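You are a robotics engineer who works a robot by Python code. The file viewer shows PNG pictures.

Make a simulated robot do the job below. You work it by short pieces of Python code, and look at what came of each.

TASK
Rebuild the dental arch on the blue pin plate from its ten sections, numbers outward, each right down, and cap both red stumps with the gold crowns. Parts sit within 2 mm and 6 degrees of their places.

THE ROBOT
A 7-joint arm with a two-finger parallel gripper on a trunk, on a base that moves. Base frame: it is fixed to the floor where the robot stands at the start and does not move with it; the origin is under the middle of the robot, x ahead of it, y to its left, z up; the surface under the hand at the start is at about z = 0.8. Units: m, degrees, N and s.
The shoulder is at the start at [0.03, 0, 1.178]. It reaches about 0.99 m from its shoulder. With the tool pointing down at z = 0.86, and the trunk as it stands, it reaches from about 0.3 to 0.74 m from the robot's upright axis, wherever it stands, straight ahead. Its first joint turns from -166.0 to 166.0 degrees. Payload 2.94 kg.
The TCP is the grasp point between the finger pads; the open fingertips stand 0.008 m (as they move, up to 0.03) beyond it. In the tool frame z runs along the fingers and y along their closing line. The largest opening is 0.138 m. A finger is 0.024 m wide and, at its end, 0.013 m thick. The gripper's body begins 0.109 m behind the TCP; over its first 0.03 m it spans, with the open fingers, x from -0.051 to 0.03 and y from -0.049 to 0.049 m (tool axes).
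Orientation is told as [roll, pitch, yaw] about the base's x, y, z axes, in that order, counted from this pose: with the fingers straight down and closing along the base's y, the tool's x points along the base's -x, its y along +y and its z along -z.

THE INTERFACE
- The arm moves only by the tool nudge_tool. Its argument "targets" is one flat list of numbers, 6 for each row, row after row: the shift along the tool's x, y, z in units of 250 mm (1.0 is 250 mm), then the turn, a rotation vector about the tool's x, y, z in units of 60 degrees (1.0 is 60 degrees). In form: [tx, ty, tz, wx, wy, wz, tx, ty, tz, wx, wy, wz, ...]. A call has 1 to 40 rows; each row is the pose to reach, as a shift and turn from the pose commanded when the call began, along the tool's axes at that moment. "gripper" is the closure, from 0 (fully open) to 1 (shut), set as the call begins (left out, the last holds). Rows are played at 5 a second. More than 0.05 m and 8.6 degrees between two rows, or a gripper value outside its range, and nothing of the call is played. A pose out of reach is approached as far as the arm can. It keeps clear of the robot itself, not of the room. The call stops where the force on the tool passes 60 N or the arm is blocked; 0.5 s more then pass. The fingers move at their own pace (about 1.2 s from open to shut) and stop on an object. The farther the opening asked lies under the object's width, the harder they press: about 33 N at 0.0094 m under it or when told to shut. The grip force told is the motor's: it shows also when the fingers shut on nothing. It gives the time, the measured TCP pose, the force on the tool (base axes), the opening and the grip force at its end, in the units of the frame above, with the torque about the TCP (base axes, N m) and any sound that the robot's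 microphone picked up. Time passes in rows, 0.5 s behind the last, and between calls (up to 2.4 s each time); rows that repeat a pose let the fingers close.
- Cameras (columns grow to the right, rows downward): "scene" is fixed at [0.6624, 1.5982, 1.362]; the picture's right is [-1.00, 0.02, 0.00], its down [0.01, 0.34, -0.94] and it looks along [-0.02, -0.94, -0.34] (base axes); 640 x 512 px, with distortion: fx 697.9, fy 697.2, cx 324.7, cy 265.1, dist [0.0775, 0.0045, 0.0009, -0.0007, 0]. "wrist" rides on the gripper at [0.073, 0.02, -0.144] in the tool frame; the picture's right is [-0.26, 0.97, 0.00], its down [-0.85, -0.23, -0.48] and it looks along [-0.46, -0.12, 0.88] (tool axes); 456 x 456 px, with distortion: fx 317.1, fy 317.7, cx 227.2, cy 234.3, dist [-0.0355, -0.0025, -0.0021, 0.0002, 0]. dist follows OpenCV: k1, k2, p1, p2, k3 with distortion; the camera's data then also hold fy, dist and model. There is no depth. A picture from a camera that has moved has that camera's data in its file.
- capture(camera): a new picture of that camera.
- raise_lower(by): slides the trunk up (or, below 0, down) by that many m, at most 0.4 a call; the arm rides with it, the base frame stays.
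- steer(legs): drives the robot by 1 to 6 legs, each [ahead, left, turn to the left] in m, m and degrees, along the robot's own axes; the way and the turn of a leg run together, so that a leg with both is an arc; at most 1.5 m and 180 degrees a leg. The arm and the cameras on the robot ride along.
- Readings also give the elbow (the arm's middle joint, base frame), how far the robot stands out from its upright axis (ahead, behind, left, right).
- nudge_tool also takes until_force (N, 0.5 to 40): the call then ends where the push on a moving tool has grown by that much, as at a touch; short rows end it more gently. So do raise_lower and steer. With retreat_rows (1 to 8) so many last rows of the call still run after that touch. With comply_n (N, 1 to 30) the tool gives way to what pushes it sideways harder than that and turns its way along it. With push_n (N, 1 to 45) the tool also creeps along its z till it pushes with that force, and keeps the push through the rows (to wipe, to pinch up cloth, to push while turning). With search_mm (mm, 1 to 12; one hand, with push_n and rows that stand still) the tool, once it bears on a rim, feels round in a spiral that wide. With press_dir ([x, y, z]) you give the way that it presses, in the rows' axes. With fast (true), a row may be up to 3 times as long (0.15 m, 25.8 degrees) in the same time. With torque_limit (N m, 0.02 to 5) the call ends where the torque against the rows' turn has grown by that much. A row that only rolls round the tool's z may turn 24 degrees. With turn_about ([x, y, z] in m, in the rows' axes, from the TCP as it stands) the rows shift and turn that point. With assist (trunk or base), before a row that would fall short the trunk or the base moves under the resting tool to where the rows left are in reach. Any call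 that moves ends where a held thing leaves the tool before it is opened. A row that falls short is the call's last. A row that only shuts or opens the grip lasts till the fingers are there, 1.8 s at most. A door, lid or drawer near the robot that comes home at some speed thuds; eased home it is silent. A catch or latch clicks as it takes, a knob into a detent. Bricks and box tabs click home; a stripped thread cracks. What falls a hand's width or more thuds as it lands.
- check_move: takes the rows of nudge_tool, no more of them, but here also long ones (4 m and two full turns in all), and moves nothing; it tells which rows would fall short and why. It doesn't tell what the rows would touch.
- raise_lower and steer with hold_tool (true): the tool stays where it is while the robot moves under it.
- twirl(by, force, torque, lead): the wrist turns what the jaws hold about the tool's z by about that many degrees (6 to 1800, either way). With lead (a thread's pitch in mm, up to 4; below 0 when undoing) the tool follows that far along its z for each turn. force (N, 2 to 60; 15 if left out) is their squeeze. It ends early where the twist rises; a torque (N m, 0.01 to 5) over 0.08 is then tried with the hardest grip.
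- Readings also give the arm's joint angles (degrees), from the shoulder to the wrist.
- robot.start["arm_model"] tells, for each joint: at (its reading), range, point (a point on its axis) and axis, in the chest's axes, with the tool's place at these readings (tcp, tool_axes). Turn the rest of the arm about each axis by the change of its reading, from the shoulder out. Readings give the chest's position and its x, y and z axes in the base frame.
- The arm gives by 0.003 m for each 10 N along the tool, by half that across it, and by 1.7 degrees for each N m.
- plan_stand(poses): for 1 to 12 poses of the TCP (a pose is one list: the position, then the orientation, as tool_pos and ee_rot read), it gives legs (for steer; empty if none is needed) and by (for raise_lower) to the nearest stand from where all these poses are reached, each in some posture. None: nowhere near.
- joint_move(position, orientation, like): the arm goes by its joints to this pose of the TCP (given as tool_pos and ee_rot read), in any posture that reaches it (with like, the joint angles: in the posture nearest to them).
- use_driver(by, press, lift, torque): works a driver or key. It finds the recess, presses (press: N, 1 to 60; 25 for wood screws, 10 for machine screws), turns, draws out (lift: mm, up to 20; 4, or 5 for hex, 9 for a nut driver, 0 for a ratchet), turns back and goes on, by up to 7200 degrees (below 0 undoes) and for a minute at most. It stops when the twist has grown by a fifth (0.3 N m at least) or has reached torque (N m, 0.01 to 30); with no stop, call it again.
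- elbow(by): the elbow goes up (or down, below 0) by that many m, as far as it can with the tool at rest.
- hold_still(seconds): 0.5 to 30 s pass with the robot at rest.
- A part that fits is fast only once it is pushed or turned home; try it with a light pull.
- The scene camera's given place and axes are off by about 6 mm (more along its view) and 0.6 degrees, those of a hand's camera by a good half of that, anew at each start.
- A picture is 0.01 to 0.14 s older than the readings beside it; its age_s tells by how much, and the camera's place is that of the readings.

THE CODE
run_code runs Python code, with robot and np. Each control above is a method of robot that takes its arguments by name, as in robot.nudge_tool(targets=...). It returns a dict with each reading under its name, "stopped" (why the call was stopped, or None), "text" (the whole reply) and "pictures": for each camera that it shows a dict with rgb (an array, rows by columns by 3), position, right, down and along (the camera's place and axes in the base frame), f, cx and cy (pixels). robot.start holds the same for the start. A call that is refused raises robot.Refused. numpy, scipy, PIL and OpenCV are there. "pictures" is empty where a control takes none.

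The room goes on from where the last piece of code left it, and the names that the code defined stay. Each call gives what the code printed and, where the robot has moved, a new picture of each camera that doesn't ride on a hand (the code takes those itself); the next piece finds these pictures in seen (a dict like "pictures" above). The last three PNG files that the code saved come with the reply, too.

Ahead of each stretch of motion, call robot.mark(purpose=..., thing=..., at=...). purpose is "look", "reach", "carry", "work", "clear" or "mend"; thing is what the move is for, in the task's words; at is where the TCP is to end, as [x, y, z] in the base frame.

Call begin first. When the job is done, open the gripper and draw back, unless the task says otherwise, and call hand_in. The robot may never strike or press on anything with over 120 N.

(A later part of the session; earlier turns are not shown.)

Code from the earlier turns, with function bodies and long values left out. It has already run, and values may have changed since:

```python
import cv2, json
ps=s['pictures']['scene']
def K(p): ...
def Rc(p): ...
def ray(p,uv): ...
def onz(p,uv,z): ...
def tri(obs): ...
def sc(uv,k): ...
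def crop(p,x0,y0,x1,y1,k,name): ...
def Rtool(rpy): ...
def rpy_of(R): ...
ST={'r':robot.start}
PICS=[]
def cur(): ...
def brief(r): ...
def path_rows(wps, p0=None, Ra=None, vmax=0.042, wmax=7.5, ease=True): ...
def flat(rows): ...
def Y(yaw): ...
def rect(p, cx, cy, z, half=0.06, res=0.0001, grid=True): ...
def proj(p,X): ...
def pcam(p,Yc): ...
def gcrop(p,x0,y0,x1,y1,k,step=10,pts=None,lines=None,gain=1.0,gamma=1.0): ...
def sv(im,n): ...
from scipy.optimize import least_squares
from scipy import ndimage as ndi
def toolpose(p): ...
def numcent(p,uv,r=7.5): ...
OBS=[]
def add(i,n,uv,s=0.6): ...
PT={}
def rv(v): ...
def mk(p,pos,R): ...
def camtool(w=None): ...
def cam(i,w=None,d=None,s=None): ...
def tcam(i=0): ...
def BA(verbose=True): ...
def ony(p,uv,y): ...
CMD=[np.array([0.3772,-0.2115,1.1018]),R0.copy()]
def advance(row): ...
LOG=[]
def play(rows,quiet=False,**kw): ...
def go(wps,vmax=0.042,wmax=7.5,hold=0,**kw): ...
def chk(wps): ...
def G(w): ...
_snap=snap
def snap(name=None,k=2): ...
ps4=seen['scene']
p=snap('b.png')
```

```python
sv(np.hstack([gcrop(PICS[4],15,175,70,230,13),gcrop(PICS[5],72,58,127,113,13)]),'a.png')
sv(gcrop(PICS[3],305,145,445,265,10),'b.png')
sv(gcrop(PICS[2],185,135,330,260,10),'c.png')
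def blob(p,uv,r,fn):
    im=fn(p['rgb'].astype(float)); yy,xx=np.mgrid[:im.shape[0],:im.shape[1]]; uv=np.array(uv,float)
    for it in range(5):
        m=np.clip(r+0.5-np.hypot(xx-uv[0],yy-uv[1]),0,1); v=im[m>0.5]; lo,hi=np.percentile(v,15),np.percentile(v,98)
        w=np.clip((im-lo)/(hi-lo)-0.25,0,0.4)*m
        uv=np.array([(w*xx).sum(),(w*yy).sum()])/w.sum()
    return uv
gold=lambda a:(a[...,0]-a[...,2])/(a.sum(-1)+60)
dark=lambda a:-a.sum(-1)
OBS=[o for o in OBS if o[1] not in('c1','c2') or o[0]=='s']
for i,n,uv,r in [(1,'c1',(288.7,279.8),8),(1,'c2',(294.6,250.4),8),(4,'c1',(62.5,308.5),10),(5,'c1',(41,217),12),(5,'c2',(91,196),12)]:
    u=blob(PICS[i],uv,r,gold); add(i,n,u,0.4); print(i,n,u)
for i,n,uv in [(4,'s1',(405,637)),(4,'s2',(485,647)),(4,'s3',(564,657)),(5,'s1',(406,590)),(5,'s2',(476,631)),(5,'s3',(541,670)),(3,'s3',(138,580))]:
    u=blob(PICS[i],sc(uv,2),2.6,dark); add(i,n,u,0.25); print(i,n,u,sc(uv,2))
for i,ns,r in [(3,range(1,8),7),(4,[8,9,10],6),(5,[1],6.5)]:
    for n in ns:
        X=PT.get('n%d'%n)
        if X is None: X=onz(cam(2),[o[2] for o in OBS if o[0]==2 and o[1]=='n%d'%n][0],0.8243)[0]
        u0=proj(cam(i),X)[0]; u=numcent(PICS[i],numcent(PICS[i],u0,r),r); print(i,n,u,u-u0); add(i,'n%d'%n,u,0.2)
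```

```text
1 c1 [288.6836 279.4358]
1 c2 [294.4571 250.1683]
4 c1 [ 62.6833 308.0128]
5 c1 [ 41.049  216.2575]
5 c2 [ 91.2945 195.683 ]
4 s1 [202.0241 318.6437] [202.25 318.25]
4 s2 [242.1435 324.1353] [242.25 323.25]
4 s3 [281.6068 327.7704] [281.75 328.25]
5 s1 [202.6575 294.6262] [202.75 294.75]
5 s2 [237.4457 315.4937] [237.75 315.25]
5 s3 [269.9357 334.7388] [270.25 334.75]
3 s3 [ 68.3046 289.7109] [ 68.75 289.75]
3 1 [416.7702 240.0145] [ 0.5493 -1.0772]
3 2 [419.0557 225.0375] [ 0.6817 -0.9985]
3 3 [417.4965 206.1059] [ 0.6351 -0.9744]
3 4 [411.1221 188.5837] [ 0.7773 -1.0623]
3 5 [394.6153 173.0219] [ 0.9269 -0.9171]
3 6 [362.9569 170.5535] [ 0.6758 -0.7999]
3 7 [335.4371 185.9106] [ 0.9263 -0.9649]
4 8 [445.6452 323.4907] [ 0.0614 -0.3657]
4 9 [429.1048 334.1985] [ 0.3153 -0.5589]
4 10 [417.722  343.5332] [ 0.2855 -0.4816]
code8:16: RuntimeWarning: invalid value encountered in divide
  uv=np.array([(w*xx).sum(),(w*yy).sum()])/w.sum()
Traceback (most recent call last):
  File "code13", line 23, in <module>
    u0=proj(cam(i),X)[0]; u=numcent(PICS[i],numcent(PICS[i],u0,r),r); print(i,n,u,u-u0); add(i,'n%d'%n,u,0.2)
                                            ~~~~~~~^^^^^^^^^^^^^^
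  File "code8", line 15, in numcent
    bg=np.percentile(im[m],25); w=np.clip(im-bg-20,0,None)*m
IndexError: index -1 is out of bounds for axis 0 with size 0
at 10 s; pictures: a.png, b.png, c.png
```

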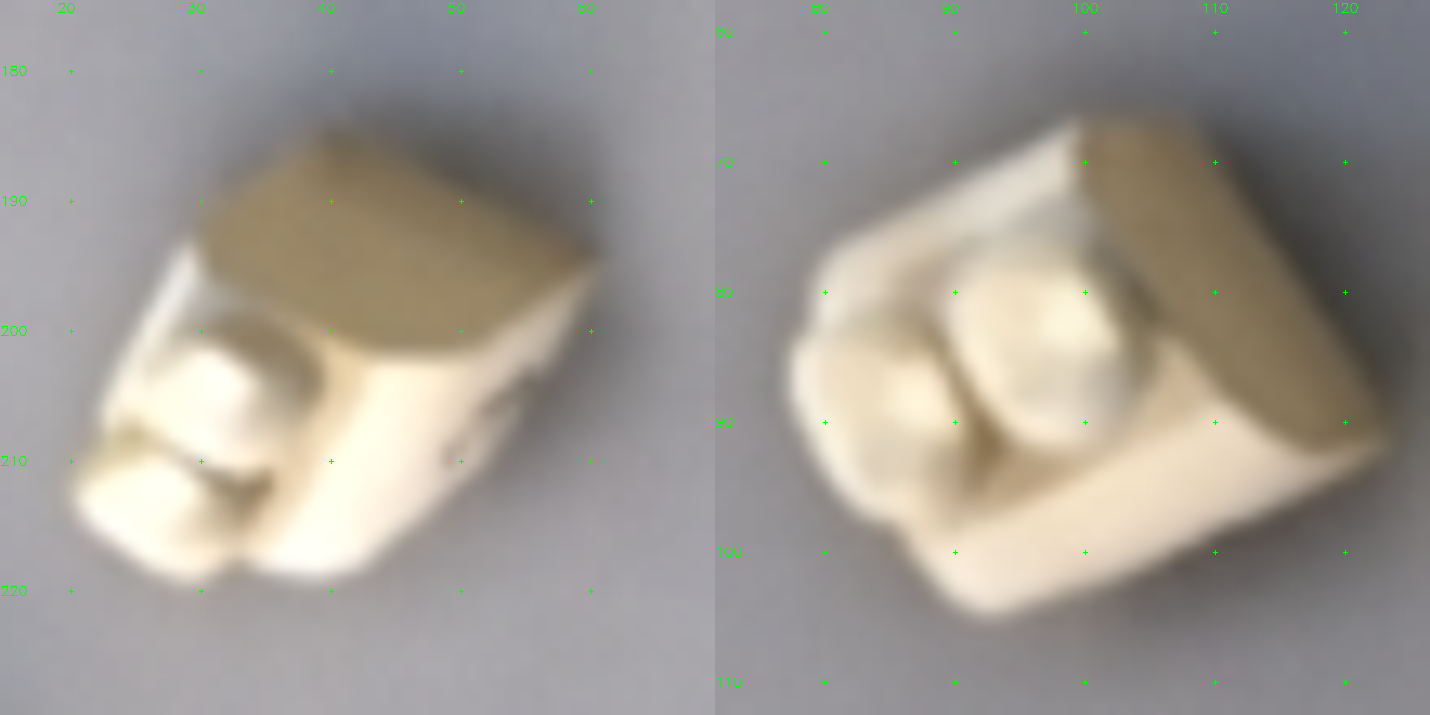

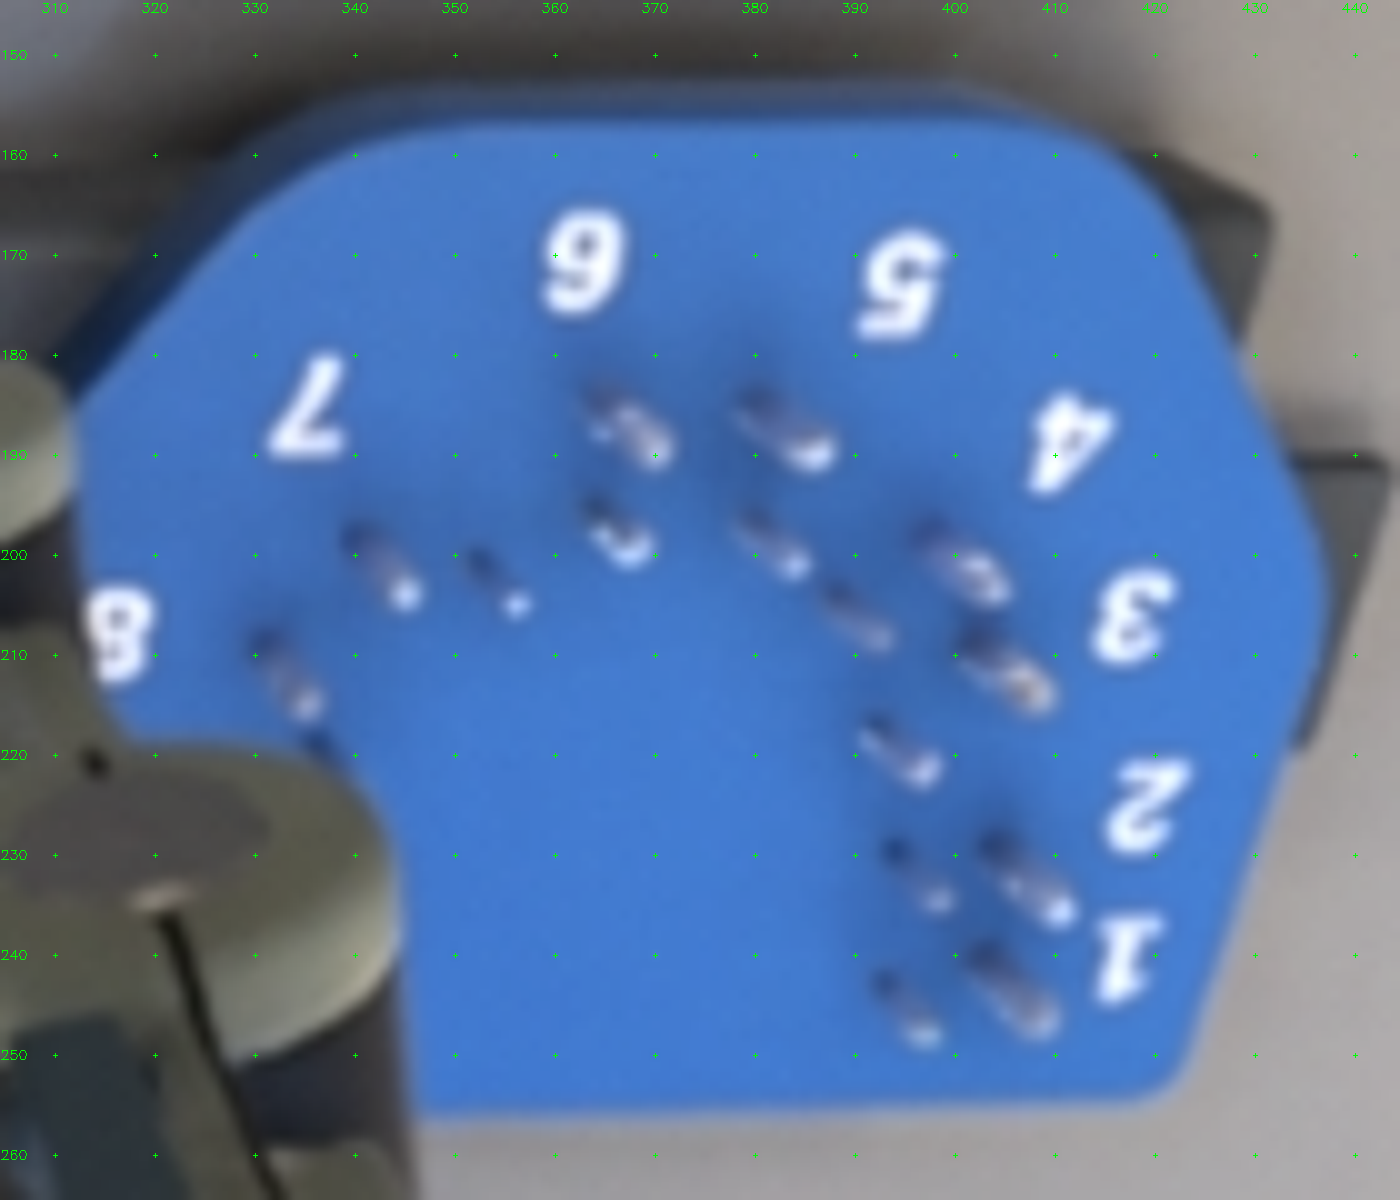

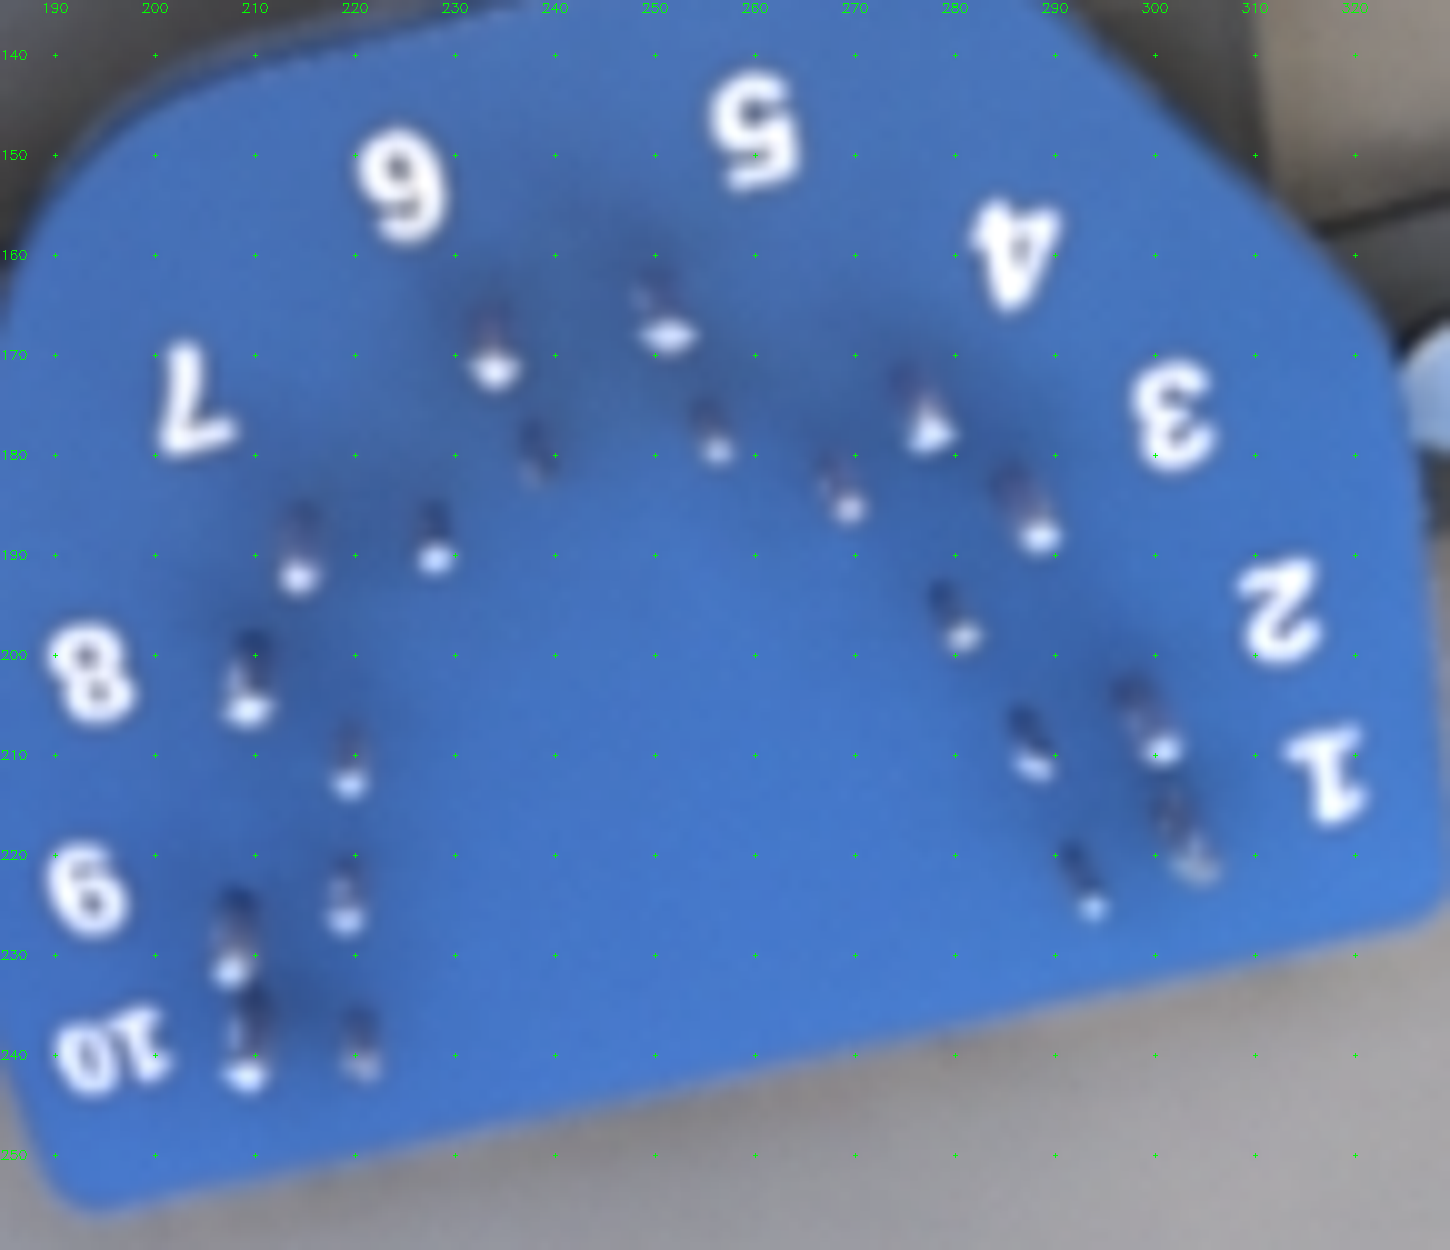

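```python
def uc(xy,x0,y0,k): return (np.array(xy,float)+0.5)/k-0.5+[x0,y0]
names=[f'{n}{s}' for n in range(1,11) for s in 'oi']
T2=[(1195,868),(1093,908),(1162,750),(1034,766),(1040,537),(963,636),(931,433),(848,508),(668,335),(717,450),(494,371),(541,472),(298,577),(436,558),(248,709),(349,784),(231,971),(346,919),(245,1076),(362,1066)]
B2=[(1168,805),(1073,858),(1133,693),(1022,720),(1014,482),(941,594),(911,382),(833,468),(652,285),(707,413),(490,320),(536,435),(303,520),(434,517),(254,648),(350,738),(238,903),(347,870),(252,1005),(360,1018)]
T3=[(1040,1019),(926,1033),(1057,909),(939,898),(1037,697),(924,771),(993,588),(879,637),(815,452),(794,565),(655,451),(633,551),(405,594),(516,604),(308,704)]
B3=[(984,960),(884,984),(996,848),(895,853),(975,641),(877,727),(931,536),(834,598),(756,404),(751,524),(603,401),(596,511),(359,540),(480,564),(266,648),(318,744)]
for n,t in zip(names,T2): add(2,'t'+n,uc(t,185,135,10),0.4)
for n,t in zip(names,T3): add(3,'t'+n,uc(t,305,145,10),0.4)
add(4,'cA',(60.8,194.7));add(5,'cA',(123.6,91.7));add(4,'cB',(40.5,184));add(5,'cB',(108,66.6));add(4,'cC',(29.3,192.7),0.8);add(5,'cC',(99.3,66.8),0.8)
add(3,'blk',sc((420,650),2),1);add(4,'blk',sc((589,754),2),1);add(4,'blk2',sc((319,725),2),1);add(3,'blk3',sc((64,547),2),1)
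OBS=[(o[0],'s1',o[2],o[3]) if (o[0],o[1])==(3,'s3') else o for o in OBS]
print(onz(cam(3),(68.3,289.7),0.825),onz(cam(4),[(202,318.6),(242.1,324.1),(281.6,327.8)],0.825))
print(proj(cam(5),PT['n1']),proj(cam(5),PT['n7']))
add(5,'n7',numcent(PICS[5],sc((843,767),2),6.5),0.3)
BA()
for n in PT: print(n,PT[n])
```

```text
[[0.5252 0.2876 0.825 ]] [[0.5266 0.2861 0.825 ]
 [0.5206 0.3175 0.825 ]
 [0.5131 0.3485 0.825 ]]
[[402.7812 432.1588]] [[417.9173 382.9998]]
cost 35.95214233518018 93 w [-6.9   1.17  8.44  0.09 -0.09 -0.26] sd [0.5  0.57 0.56 0.14 0.14 0.1 ] s [ 1.15 -1.15 -7.59  0.97 -0.33 -0.26]
0 [ 0.01 -0.05  0.03 -0.01 -0.02 -0.02]
1 [ 0.12  0.16 -0.03  0.07 -0.    0.04]
2 [-0.2   0.06 -0.22  0.01  0.02 -0.01]
3 [ 0.1  -0.22  0.6  -0.05 -0.05 -0.01]
4 [-0.63  0.13  0.03  0.05  0.03 -0.08]
5 [ 0.53 -0.08 -0.26 -0.05 -0.02  0.02]
fing [[0.7, 0.8], [1.0, 1.3], [-0.5, -0.2], [-0.3, -0.2]]
58 [ 0.4438 -0.1165  0.8126]
a [ 0.6111 -0.1953  0.8105]
b [0.5372 0.1221 0.8189]
blk [0.5794 0.3952 0.8105]
blk2 [0.6055 0.2699 0.8106]
blk3 [0.5184 0.2508 0.8107]
bolt [0.4745 0.5664 0.8043]
c1 [0.5812 0.1743 0.8009]
c2 [0.5409 0.1878 0.8015]
cor [ 0.3653 -0.2301  0.795 ]
eas [0.6471 0.5673 0.8029]
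lab [ 0.6471 -0.0811  0.8732]
n1 [0.4908 0.5497 0.824 ]
n2 [0.4785 0.5481 0.8241]
n3 [0.4637 0.5432 0.8242]
n4 [0.4509 0.5356 0.8243]
n5 [0.4398 0.5219 0.8245]
n6 [0.4374 0.5009 0.8246]
n7 [0.4473 0.4844 0.8247]
n8 [0.463  0.4729 0.8236]
cA [0.4765 0.1583 0.7967]
cB [0.4732 0.1435 0.7969]
cC [0.4727 0.1442 0.8136]
n10 [0.49   0.4655 0.8236]
n9 [0.4777 0.4677 0.8236]
s1 [0.5259 0.286  0.8247]
s2 [0.5187 0.3164 0.8261]
s3 [0.5121 0.3477 0.8255]
t1i [0.4926 0.5323 0.831 ]
t1o [0.4904 0.5389 0.8331]
t2i [0.4813 0.5302 0.8318]
t2o [0.4818 0.5381 0.8328]
t3i [0.4719 0.5276 0.8308]
t3o [0.466  0.5332 0.8323]
t4i [0.4619 0.5223 0.8308]
t4o [0.4577 0.5279 0.833 ]
t5i [0.4562 0.5154 0.8311]
t5o [0.4478 0.5141 0.8331]
t6i [0.455  0.5048 0.8306]
t6o [0.4473 0.5037 0.8333]
t7i [0.4583 0.4973 0.8315]
t7o [0.4565 0.4891 0.8335]
t8o [0.464  0.4837 0.8337]
at 10 s; pictures: none, as the robot has not moved
```

```python
def onplane(p,uv,P0,n):
    d=ray(p,uv); o=np.array(p['position']); return o+d*(((P0-o)@n)/(d@n))[:,None]
u=PT['cA']-PT['cB']; u[2]=0; print('width',np.linalg.norm(u)); u/=np.linalg.norm(u); nn=np.array([u[1],-u[0],0]); mid=(PT['cA']+PT['cB'])/2
for i,pts,x0,y0,dx in [(4,[(335,120),(197,232),(200,272),(260,308),(340,352),(400,360),(470,352),(530,318),(602,262)],15,175,0),(5,[(1190,116),(1078,118),(1080,185),(1170,335),(1240,420),(1300,455),(1345,455),(1392,445)],72,58,715)]:
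    X=onplane(cam(i),uc(np.array(pts)-[dx,0],x0,y0,13),mid,nn)-mid; print(np.c_[X@u,X[:,2]].round(4).T*1000)
ZP=0.8242
PIN={}
for k,n in enumerate(names):
    h=0.009 if n[-1]=='o' else 0.007
    e=[onz(cam(2),uc(T2[k],185,135,10),ZP+h)[0],onz(cam(2),uc(B2[k],185,135,10),ZP+0.0003)[0]]
    if k<len(T3): e+=[onz(cam(3),uc(T3[k],305,145,10),ZP+h)[0],onz(cam(3),uc(B3[k],305,145,10),ZP+0.0003)[0]]
    e=np.array(e)[:,:2]*1000; PIN[n]=e.mean(0); print(n,PIN[n].round(2),(e-e.mean(0)).round(1).tolist())
# number box centres
im=rect(cam(2),0.468,0.507,ZP,grid=False); lab,nl=ndi.label(im[...,0]>165)
NB={}
for n in range(1,11):
    c=PT['n%d'%n]; r,cc=int((0.468-c[0])/1e-4+600),int((0.507-c[1])/1e-4+600); w=48 if n==10 else 36
    m=im[r-48:r+48,cc-w:cc+w,0]>165; rr,c2=np.nonzero(m)
    NB[n]=np.array([468-((rr.min()+rr.max())/2+r-48-599.5)*0.1,507-((c2.min()+c2.max())/2+cc-w-599.5)*0.1])
    M=(PIN[f'{n}o']+PIN[f'{n}i'])/2; d=NB[n]-M; pd=PIN[f'{n}o']-PIN[f'{n}i']; a=np.arctan2(d[1],d[0])
    print(n,'mid',M.round(2),'num',NB[n].round(2),'dist %.2f ang %.1f'%(np.linalg.norm(d),np.degrees(a)%360),'pin rad %.2f tan %.2f'%(pd@[np.cos(a),np.sin(a)],pd@[-np.sin(a),np.cos(a)]))
```

```text
width 0.015193758441921529
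[[-7.6 -6.7 -4.8 -1.5  2.8  5.1  7.   7.6  7.7]
 [ 0.2 15.8 18.9 19.2 19.3 17.5 13.8  8.3 -0. ]]
[[-7.8 -7.9 -5.1  1.2  5.1  7.   7.5  7.6]
 [-0.4 13.5 18.  18.6 16.7 12.3  6.8 -0.2]]
1o [490.3  538.95] [[0.1, -0.1], [-0.3, 0.0], [-0.0, -0.1], [0.2, 0.2]]
1i [492.36 532.22] [[0.3, 0.1], [-0.1, 0.0], [-0.0, -0.1], [-0.1, -0.0]]
2o [481.51 537.94] [[0.2, 0.1], [-0.0, 0.0], [-0.0, -0.1], [-0.2, -0.1]]
2i [481.52 530.55] [[0.1, -0.3], [-0.0, 0.1], [-0.1, 0.0], [-0.1, 0.1]]
3o [465.45 532.81] [[0.4, 0.2], [-0.1, 0.2], [-0.1, -0.2], [-0.2, -0.2]]
3i [471.61 527.3 ] [[0.2, 0.2], [-0.1, -0.1], [-0.0, 0.0], [-0.1, -0.1]]
4o [457.47 527.86] [[0.3, 0.0], [-0.1, 0.1], [-0.0, -0.1], [-0.1, -0.0]]
4i [461.65 522.16] [[0.2, 0.1], [-0.1, 0.0], [-0.1, -0.1], [0.0, -0.0]]
5o [447.63 514.02] [[0.3, 0.1], [-0.3, -0.2], [0.1, 0.1], [0.0, 0.0]]
5i [456.14 515.34] [[0.0, 0.0], [-0.1, -0.0], [0.1, -0.0], [-0.0, -0.0]]
6o [447.15 503.78] [[0.2, -0.0], [-0.3, 0.0], [0.2, -0.0], [-0.0, 0.0]]
6i [454.79 504.68] [[-0.0, 0.1], [-0.1, 0.1], [0.1, -0.2], [0.0, -0.0]]
7o [456.46 489.11] [[0.2, -0.1], [-0.2, 0.1], [0.1, 0.1], [-0.1, -0.1]]
7i [458.34 497.34] [[0.1, -0.1], [-0.2, -0.1], [0.1, 0.1], [0.0, 0.1]]
8o [464.03 483.76] [[0.2, -0.1], [-0.3, 0.0], [0.1, 0.2], [0.0, -0.1]]
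8i [471.48 488.04] [[0.1, 0.0], [-0.1, -0.0]]
9o [481.24 477.46] [[0.3, -0.1], [-0.3, 0.1]]
9i [480.65 485.27] [[0.1, -0.0], [-0.1, 0.0]]
10o [488.96 476.13] [[0.3, -0.1], [-0.3, 0.1]]
10i [491.58 483.21] [[0.0, 0.1], [-0.0, -0.1]]
1 mid [491.33 535.59] num [490.95 549.45] dist 13.87 ang 91.6 pin rad 6.78 tan 1.87
2 mid [481.52 534.24] num [478.55 548.1 ] dist 14.17 ang 102.1 pin rad 7.23 tan -1.53
3 mid [468.53 530.06] num [463.85 543.4 ] dist 14.14 ang 109.3 pin rad 7.24 tan 4.00
4 mid [459.56 525.01] num [451.1 535.9] dist 13.79 ang 127.8 pin rad 7.06 tan -0.19
5 mid [451.88 514.68] num [439.75 521.85] dist 14.09 ang 149.4 pin rad 6.65 tan 5.47
6 mid [450.97 504.23] num [437.6 500.8] dist 13.80 ang 194.4 pin rad 7.62 tan -1.02
7 mid [457.4  493.22] num [446.85 484.25] dist 13.85 ang 220.4 pin rad 6.76 tan 5.05
8 mid [467.75 485.9 ] num [462.75 473.1 ] dist 13.74 ang 248.6 pin rad 6.71 tan -5.38
9 mid [480.95 481.37] num [477.5 467.9] dist 13.90 ang 255.6 pin rad 7.42 tan 2.51
10 mid [490.27 479.67] num [489.85 465.75] dist 13.93 ang 268.3 pin rad 7.16 tan -2.41
at 10 s; pictures: none, as the robot has not moved
```

```python
def archcurve(q,kind):
    x0,y0,th,a,b=q
    if kind==0:
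        t=np.linspace(-36,36,3001); d=a*(t/28)**2+b*(t/28)**4
    elif kind==1:
        t=np.linspace(-36,36,3001); d=a*np.abs(t/28)**b
    else:
        f=np.linspace(-1.9,1.9,3001); t=a*np.sin(f); d=b*(1-np.cos(f))
    c,s=np.cos(np.radians(th)),np.sin(np.radians(th))
    P=np.c_[x0+c*d+s*t,y0+s*d-c*t]   # runs from place 1 to place 10
    T=np.gradient(P,axis=0); ds=np.linalg.norm(T,axis=1); T/=ds[:,None]; N=np.c_[T[:,1],-T[:,0]]; Sx=np.cumsum(ds); Sx-=Sx[1500]
    return P,T,N,Sx
def sr(C,X):
    P,T,N,Sx=C; k=np.argmin(((P-X)**2).sum(1)); return Sx[k]+(X-P[k])@T[k],(X-P[k])@N[k],k
for kind,q0 in [(0,[450,508,0,20,20]),(1,[450,508,0,40,2.5]),(2,[450,508,0,28,45])]:
    def f(x):
        C=archcurve(x[:5],kind)
        return [sr(C,PIN[n])[1]-(x[5] if n[-1]=='o' else -x[5]) for n in names]+[sr(C,NB[n])[1]-x[6] for n in NB]
    so=least_squares(f,q0+[3.5,14],diff_step=1e-4,x_scale=1); print(kind,so.x,np.sqrt(np.mean(so.fun**2)))
    C=archcurve(so.x[:5],kind)
    if kind==2 or np.sqrt(np.mean(so.fun**2))<0.2:
      for n in NB:
        s,_,k=sr(C,NB[n]); print(n,'s %.2f'%s,'o %.2f i %.2f'%(sr(C,PIN[f'{n}o'])[0]-s,sr(C,PIN[f'{n}i'])[0]-s),C[0][k].round(2),'normal %.1f'%(np.degrees(np.arctan2(C[2][k][1],C[2][k][0]))%360),'flat o %.2f i %.2f'%((PIN[f'{n}o']-C[0][k])@C[1][k],(PIN[f'{n}i']-C[0][k])@C[1][k]))
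```

```text
0 [450.9434 508.5415  -1.2637  13.6093  24.4723   3.6566  13.8197] 0.38123944620068645
1 [451.3485 508.6053  -1.3775  37.537    3.1539   3.6727  13.7837] 0.4650555870244391
2 [450.4705 508.5876  -1.3348  28.1839  46.3554   3.6398  13.8705] 0.13297961659831523
1 s -53.62 o 1.15 i -0.51 [491.66 535.6 ] normal 93.1 flat o 1.18 i -0.51
2 s -43.17 o -0.86 i 0.57 [481.33 534.3 ] normal 101.4 flat o -0.89 i 0.55
3 s -30.64 o 2.55 i -0.81 [469.39 530.63] normal 113.4 flat o 2.76 i -0.72
4 s -19.47 o 0.01 i 0.31 [459.78 525.  ] normal 128.4 flat o 0.03 i 0.30
5 s -7.60 o 3.12 i -1.39 [452.26 515.92] normal 154.6 flat o 3.70 i -1.14
6 s 4.59 o -0.54 i 0.35 [450.96 504.06] normal 193.6 flat o -0.62 i 0.30
7 s 16.54 o 2.80 i -1.75 [456.87 493.8 ] normal 223.6 flat o 3.11 i -1.54
8 s 31.06 o -3.21 i 1.52 [468.71 485.5 ] normal 244.4 flat o -3.47 i 1.40
9 s 43.84 o 1.34 i -1.05 [480.7  481.31] normal 256.5 flat o 1.43 i -0.98
10 s 54.36 o -1.74 i 0.16 [491.12 479.62] normal 264.9 flat o -1.84 i 0.14
at 10 s; pictures: none, as the robot has not moved
```

```python
QA=so.x[:5].copy(); CA=archcurve(QA,2); SOFF=0.3
CUTS=np.array([-58.96,-49.04,-37.96,-23.74,-15.8,0,8.58,23.74,37.96,49.04,58.96])+SOFF
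def atS(s):
    P,T,N,Sx=CA; f=lambda A:np.array([np.interp(s,Sx,A[:,j]) for j in (0,1)]); return f(P),f(T),f(N)
PLACE={}
for n in range(1,11):
    P,T,N=atS((CUTS[n-1]+CUTS[n])/2); PLACE[n]=(np.r_[P/1000,ZP],np.degrees(np.arctan2(N[1],N[0]))%360)
PROF=np.array([(-7.5,0),(-7.5,13),(-6.6,16.5),(-4.7,18.8),(2.6,19),(5.1,17.2),(6.9,13.3),(7.5,7.5),(7.5,0)])
GAP=0.9
def rings(n,m=5):
    P0,T0,N0=atS((CUTS[n-1]+CUTS[n])/2); out=[]
    for j,s in enumerate(np.linspace(CUTS[n-1],CUTS[n],m)):
        P,T,N=atS(s); sh=(GAP/2)*(1-2*j/(m-1))
        xy=P+np.outer(PROF[:,0],N)+sh*T-P0
        out.append(np.c_[xy@N0,xy@T0,PROF[:,1]])
    return np.array(out)/1000
def Rz(a): return rv([0,0,a])
def wire(n,c,pos,R):
    Rg=rings(n); W=Rg@R.T+pos; U=proj(c,W.reshape(-1,3)).reshape(Rg.shape[0],-1,2)
    return [np.vstack([U[0],U[0,:1]]),np.vstack([U[-1],U[-1,:1]])]+[U[:,j] for j in (0,3,4,8)]
def silh(n,c,pos,R,k=8):
    Rg=rings(n); U=proj(c,(Rg@R.T+pos).reshape(-1,3)).reshape(Rg.shape[0],-1,2)
    o=np.floor(U.reshape(-1,2).min(0))-6; sz=(np.ceil(U.reshape(-1,2).max(0))+6-o).astype(int)*k
    m=np.zeros((sz[1],sz[0]),np.uint8)
    for j in range(len(U)-1):
        h=cv2.convexHull(np.round((np.vstack([U[j],U[j+1]])-o)*k*16).astype(np.int32)); cv2.fillConvexPoly(m,h,1,8,4)
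    cs,_=cv2.findContours(m,cv2.RETR_EXTERNAL,cv2.CHAIN_APPROX_NONE); return max(cs,key=len).reshape(-1,2)/k+o
def sdist(n,c,pos,R,pts):
    Rg=rings(n); U=proj(c,(Rg@R.T+pos).reshape(-1,3)).reshape(Rg.shape[0],-1,2); o=U[0,0]
    h=cv2.convexHull((U.reshape(-1,2)-o).astype(np.float32))
    hs=[cv2.convexHull((np.vstack([U[j],U[j+1],U[j+2]])-o).astype(np.float32)) for j in range(len(U)-2)]
    return np.array([-max(cv2.pointPolygonTest(h,(float(q[0]),float(q[1])),True) for h in hs) for q in pts-o])
def edgepts(n,c,pos,R,rng=2.5,mask=None):
    Cn=silh(n,c,pos,R); Sm=ndi.gaussian_filter1d(Cn,4,axis=0,mode='wrap'); T=np.roll(Sm,-2,0)-np.roll(Sm,2,0); T/=np.linalg.norm(T,axis=1)[:,None]
    N=np.c_[T[:,1],-T[:,0]]
    if ((Cn-Cn.mean(0))*N).sum()<0: N=-N
    L=(CUTS[n]-CUTS[n-1])/2000; hw=0.0058 if n in(1,10) else 0.0045
    if n in (2,9): L=0.003;hw=0.003
    th=cv2.convexHull(proj(c,np.array([[a,b,z] for a in(-hw,hw) for b in (-L,L) for z in (0.02,0.025 if n in(2,9,1,10) else 0.029)])@R.T+pos).astype(np.float32))
    img=c['rgb'].astype(np.float32); img=0.65*img[...,0]+0.35*img[...,1]
    ts=np.arange(-rng-1,rng+1.01,0.1); out=[]
    for q,nn in zip(Cn[::8],N[::8]):
        if cv2.pointPolygonTest(th,(float(q[0]),float(q[1])),True)>-1: continue
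        if mask is not None and not mask(q): continue
        X=q+ts[:,None]*nn; v=ndi.map_coordinates(img,[X[:,1],X[:,0]],order=1); g=-ndi.gaussian_filter1d(v,5,order=1)*10
        g=g[10:-10]; j=np.argmax(g)
        if 0<j<len(g)-1 and g[j]>5: out.append(X[j+10])
    return np.array(out).reshape(-1,2)
ZT=0.7968
def fitsec(n,cams,posefn,x0,sig=None,mask=None,rngs=(4,2.5,1.5,1.5)):
    x=np.array(x0,float); x0=x.copy()
    for rng in rngs:
        E=[edgepts(n,c,*posefn(x),rng,mask) for c in cams]
        def f(y):
            y=y-100; r=[sdist(n,c,*posefn(x+y[:-1]),e)-y[-1] for c,e in zip(cams,E)]+[[y[-1]/0.5]]
            if sig is not None: r.append((x+y[:-1]-x0)/sig)
            return np.concatenate(r)
        so=least_squares(f,np.zeros(len(x)+1)+100,loss='soft_l1',f_scale=0.3,diff_step=2e-4); x=x+so.x[:-1]-100
    print('fit',n,x.round(2),'grow %.2f rms %.2f'%(so.x[-1]-100,np.sqrt(np.mean(so.fun**2))),[len(e) for e in E]); return x,E
tablepose=lambda x:(np.array([x[0]/1000,x[1]/1000,ZT]),Rz(x[2]))
def showsec(n,c,pos,R,E=None,half=30,k=12,gamma=1.0):
    u=proj(c,pos+R@[0,0,0.013])[0].round().astype(int); b=(u[0]-half,u[1]-half,u[0]+half,u[1]+half)
    return np.hstack([gcrop(c,*b,k,gamma=gamma),gcrop(c,*b,k,step=0,pts=E,lines=wire(n,c,pos,R),gamma=gamma)])
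x8,E=fitsec(8,[cam(5)],tablepose,[469,235,155]); sv(showsec(8,cam(5),*tablepose(x8),E[0]),'a.png')
x3,E=fitsec(3,[cam(4),cam(5)],tablepose,[481,148.5,70]); sv(np.vstack([showsec(3,cam(i),*tablepose(x3),e) for i,e in zip((4,5),E)]),'b.png')
```

```text
fit 8 [466.63 232.01 153.5 ] grow 0.34 rms 0.34 [76]
fit 3 [481.43 148.96  71.99] grow 0.36 rms 0.54 [45, 81]
at 10 s; pictures: a.png, b.png
```

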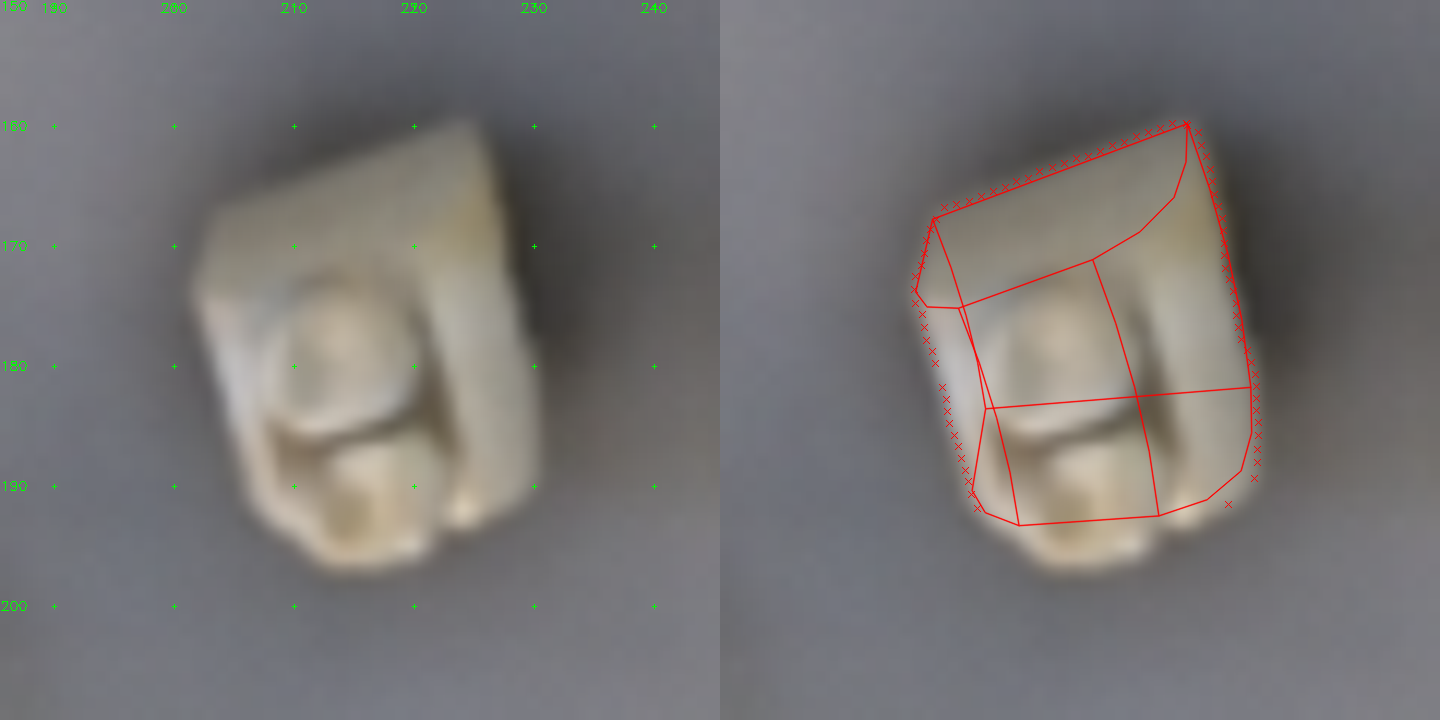

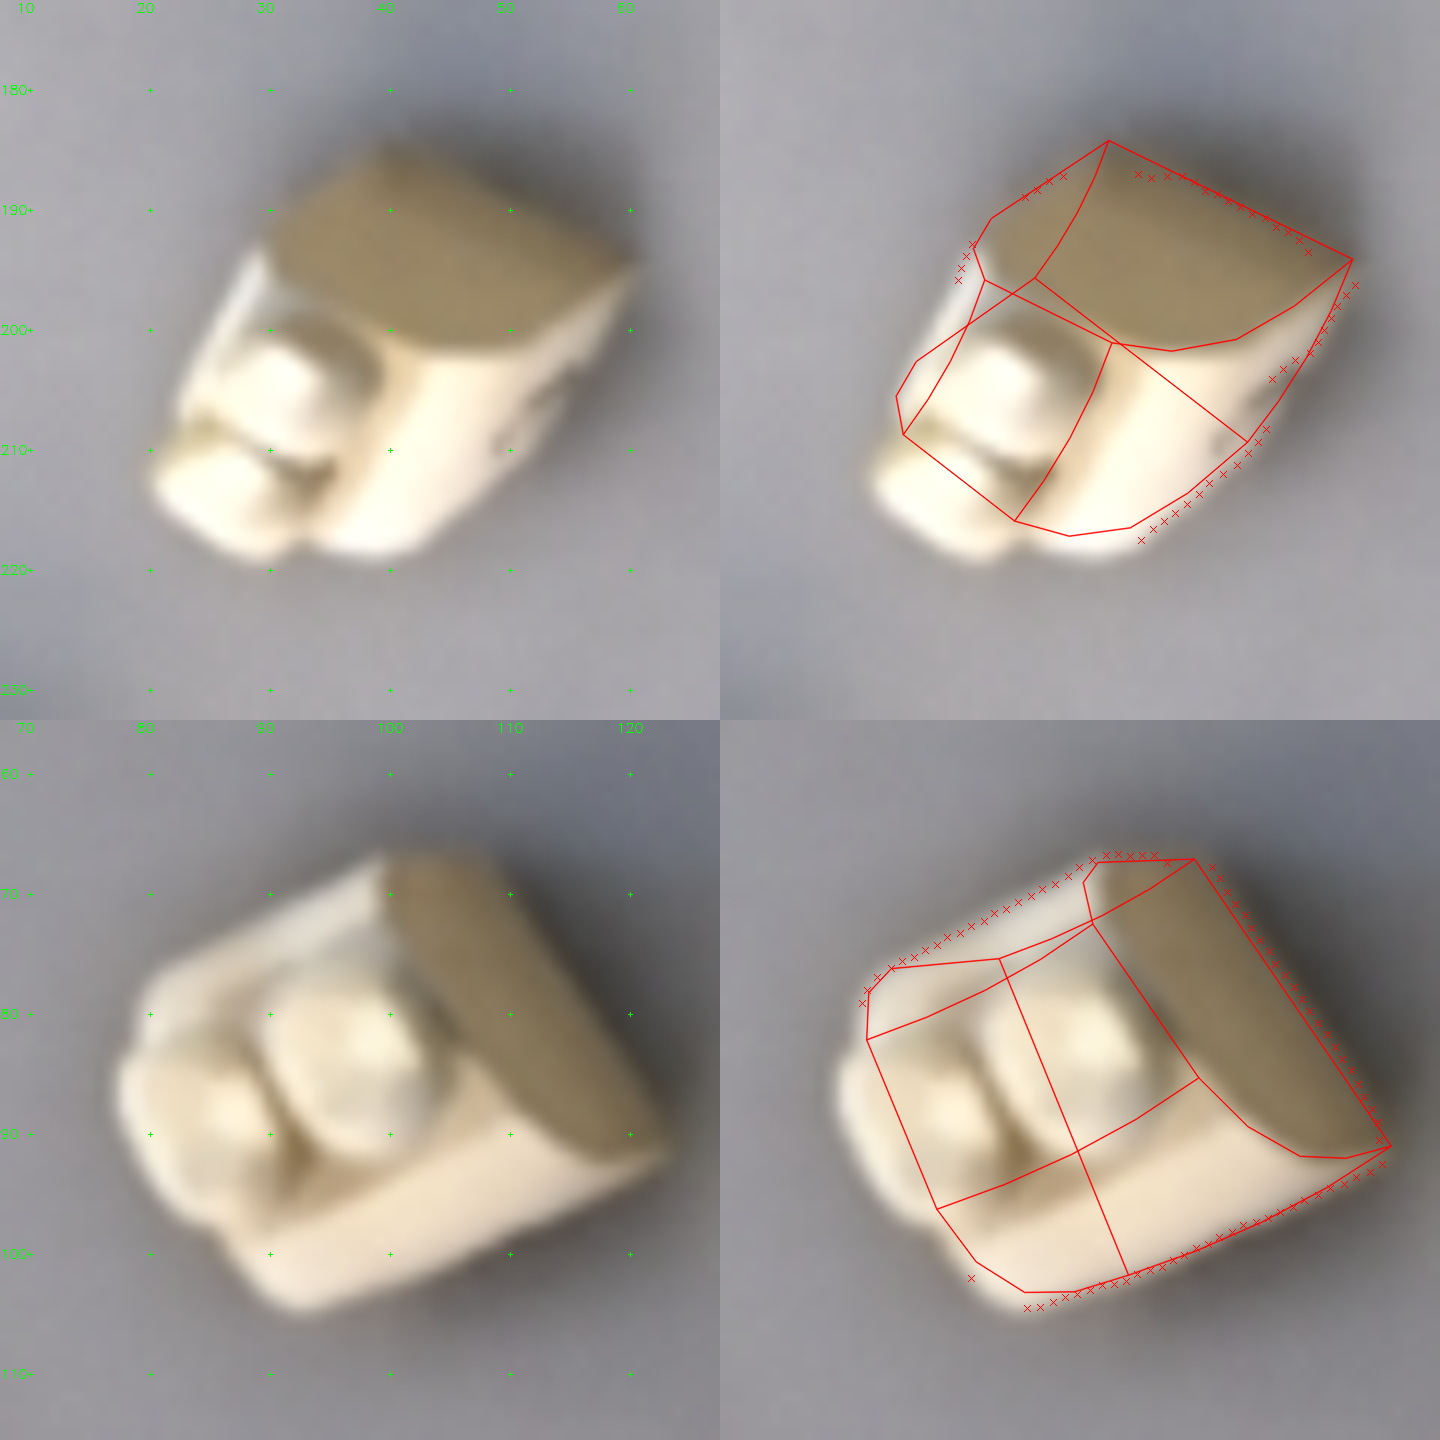

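```python
def fingz(corn):
    def f(x):
        return np.concatenate([proj(tcam(),[sx*0.012+x[2],sy*x[0]/2+x[3],x[1]])[0]-uv for sx,sy,uv in corn]+[[x[2]/0.0001,x[3]/0.001]])
    so=least_squares(f,[0.04,0.028,0,0]); print('width,z,dx,dy',so.x*1000,so.fun.round(2))
fingz([(1,-1,(176.5,190.7)),(-1,-1,(189.6,227.5)),(1,1,(255.6,170.3))])
Ct=cam(4)
for z in (0.026,0.028,0.03): print(z,proj(cam('s'),[Ct['tp']+Ct['tR']@[sx*0.012,-0.0223,z] for sx in(-1,1)]).round(1).tolist())
print('seen',uc([(1111-720,276),(1184-720,257)],370,235,9))
PROF=np.array([(-7.5,0),(-7.5,13),(-6.6,16.5),(-4.5,19),(3.6,19.2),(5.8,17.2),(7.2,13.3),(7.5,7.5),(7.5,0)])
def silh(n,c,pos,R,k=8):
    U=proj(c,(rings(n)@R.T+pos).reshape(-1,3))
    o=np.floor(U.min(0))-6; sz=(np.ceil(U.max(0))+6-o).astype(int)*k
    m=np.zeros((sz[1],sz[0]),np.uint8); cv2.fillConvexPoly(m,cv2.convexHull(np.round((U-o)*k*16).astype(np.int32)),1,8,4)
    cs,_=cv2.findContours(m,cv2.RETR_EXTERNAL,cv2.CHAIN_APPROX_NONE); return max(cs,key=len).reshape(-1,2)/k+o
def sdist(n,c,pos,R,pts):
    U=proj(c,(rings(n)@R.T+pos).reshape(-1,3)); o=U[0]; h=cv2.convexHull((U-o).astype(np.float32))
    return np.array([-cv2.pointPolygonTest(h,(float(q[0]),float(q[1])),True) for q in pts-o])
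x8,E=fitsec(8,[cam(5)],tablepose,x8); a=showsec(8,cam(5),*tablepose(x8),E[0])
x3,E=fitsec(3,[cam(5)],tablepose,x3); sv(np.vstack([a,showsec(3,cam(5),*tablepose(x3),E[0])]),'b.png')
for i in range(6):
    print(i,cam(i)['tp'],rpy_of(cam(i)['tR']),PICS[i].get('cmd',[0])[0])
```

```text
width,z,dx,dy [45.5143 30.5567  0.0003 -0.2285] [-0.08  0.03  0.18  0.04  0.04 -0.08  0.   -0.23]
0.026 [[413.1, 264.0], [421.4, 261.5]]
0.028 [[413.1, 264.9], [421.4, 262.4]]
0.03 [[413.1, 265.8], [421.3, 263.3]]
seen [[413.     265.2222]
 [421.1111 263.1111]]
fit 8 [466.54 232.   153.26] grow 0.28 rms 0.31 [78]
fit 3 [481.19 149.07  71.95] grow 0.25 rms 0.37 [83]
0 [ 0.3776 -0.2109  1.0994] [-0.0786 -0.0181  0.1275] 0
1 [0.3995 0.1409 0.9811] [-0.1251 -0.0469  0.0865] 0
2 [0.4576 0.4935 0.8772] [ 0.1646  0.0717 -0.0053] 0
3 [0.4431 0.4104 0.8834] [ 0.2151 -0.0987 13.0719] [0.443 0.41  0.885]
4 [0.4209 0.2625 0.873 ] [ 0.1523  0.0031 36.1495] [0.4205 0.262  0.875 ]
5 [0.4664 0.2376 0.8642] [-0.018   0.1123 64.94  ] [0.467 0.238 0.866]
at 10 s; pictures: b.png
```

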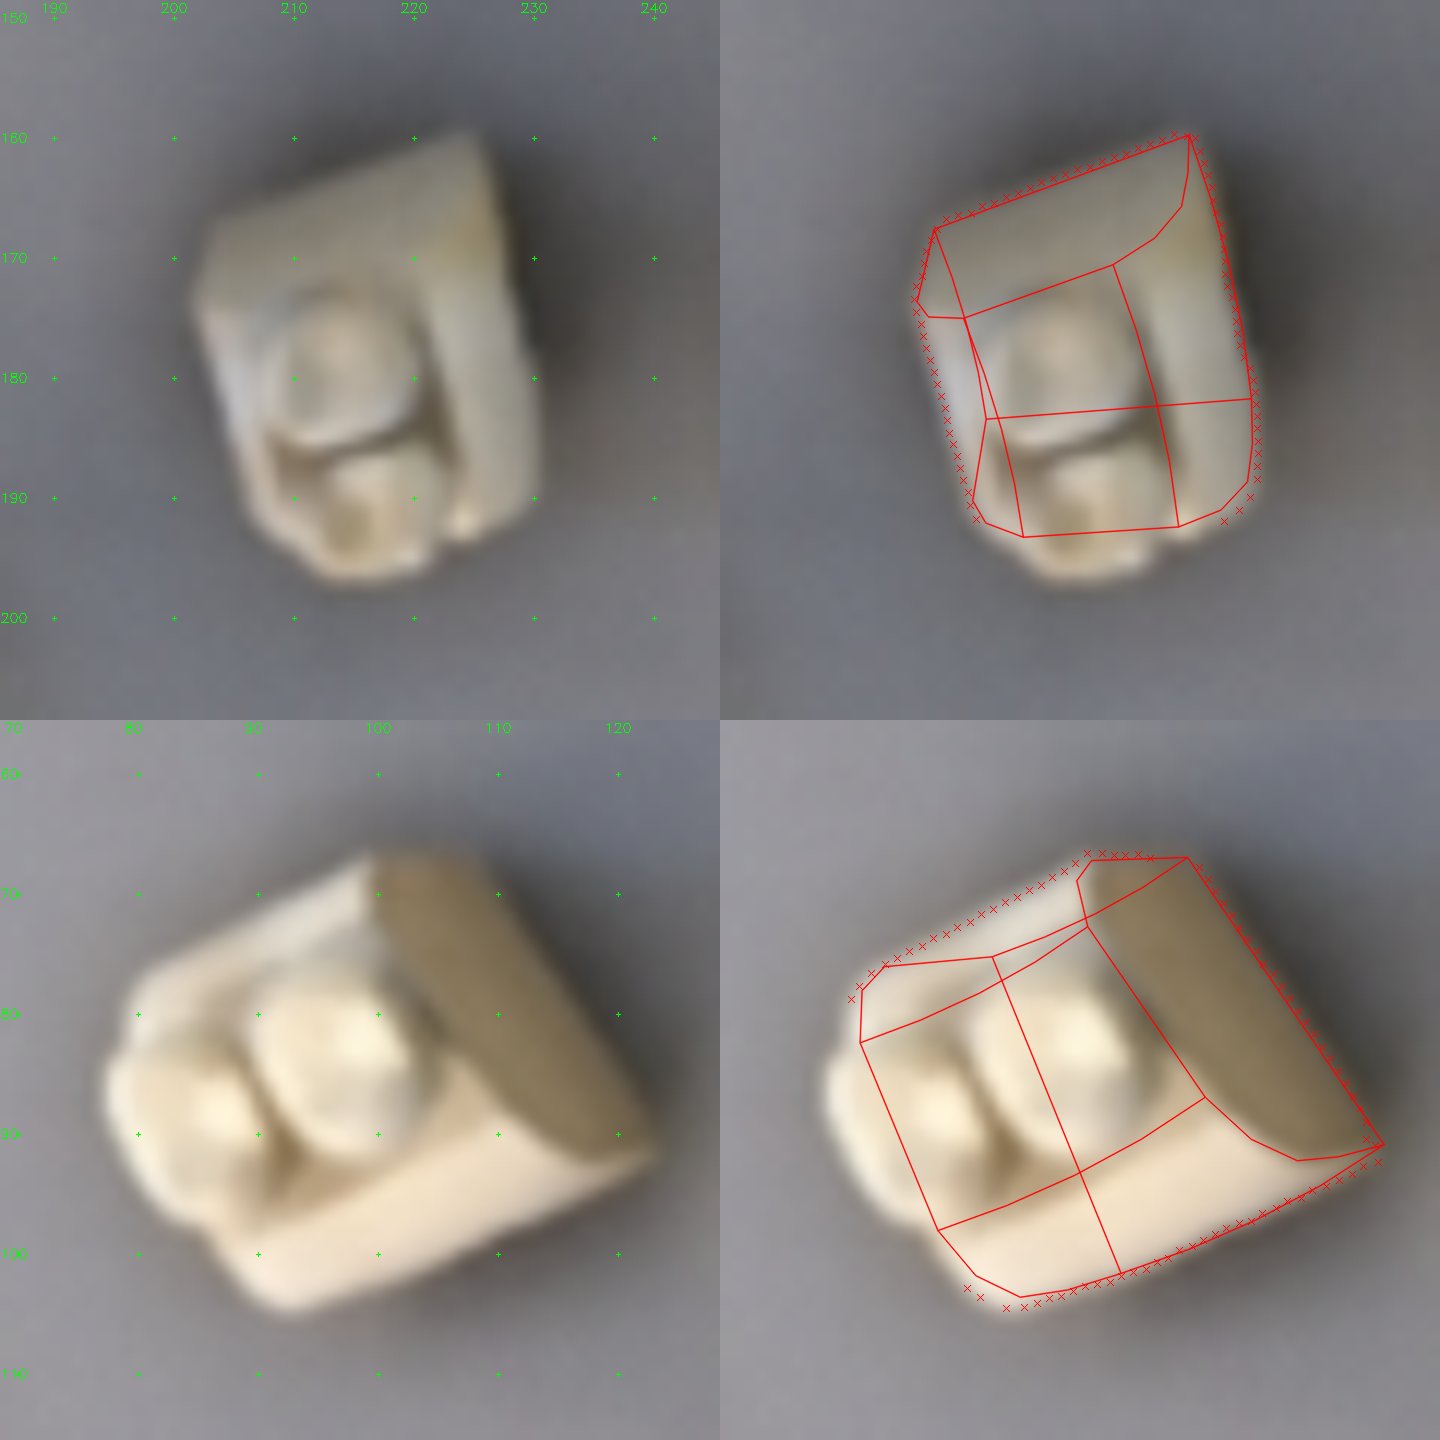

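```python
TIP=0.0312
def grasp_pose(x,mode,xo,h):
    # vision-frame TCP pose: section centre at tool x=xo, tips h above its bottom
    R=Y(x[2]-90 if mode=='A' else x[2]+90)
    return np.array([x[0]/1000,x[1]/1000,ZT+h+TIP])-R[:,0]*xo,R
def tocmd(i,pos,R,c=None):
    c=cam(i) if c is None else c; cp,cR=PICS[i]['cmd']
    return cp+(pos-c['tp']),R@c['tR'].T@cR
def grip(w,**kw): return play([[0]*6],gripper=G(w),**kw)
gp,gR=grasp_pose(x8,'A',0.002,0.007); tp,tR=tocmd(5,gp,gR); print(tp,rpy_of(tR))
robot.mark(purpose='reach',thing='section 8',at=tp.tolist())
go([(tp+[0,0,0.012],tR),(tp,tR)],vmax=0.012,gripper=G(0.032))
p=snap(); c=cam(p['id'])
x,E=fitsec(8,[c],tablepose,x8); sv(showsec(8,c,*tablepose(x),E[0],half=45,k=8),'a.png')
print('in tool',c['tR'].T@(tablepose(x)[0]-c['tp'])*1000,x[2]-rpy_of(c['tR'])[2])
```

```text
[0.468  0.2342 0.8368] [ 0.0179 -0.1124 63.3151]
{'stopped': None, 'time_s': 11.1, 'tool_pos': [0.4683, 0.2341, 0.8355], 'ee_rot': [0.0, 0.1, 63.5], 'force': [0.6, 0.2, -0.3], 'wrist_torque': [0.02, 0.03, -0.03], 'gripper_width': 0.0317, 'grasp_force': 0.1, 'joint angles': [-12.8, 50.3, 20.2, 101.5, -28.9, 33.6, -12.7]}
["joints allow a turn about the tool's z of: [250.0, -180.0]"]
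read-cmd mm [ 0.3 -0.1 -1.3]
pic 6
fit 8 [465.39 232.06 153.68] grow 0.13 rms 0.29 [73]
in tool [ 2.6624 -0.5259 38.2705] 90.15969281796396
at 11 s; pictures: scene, a.png
```

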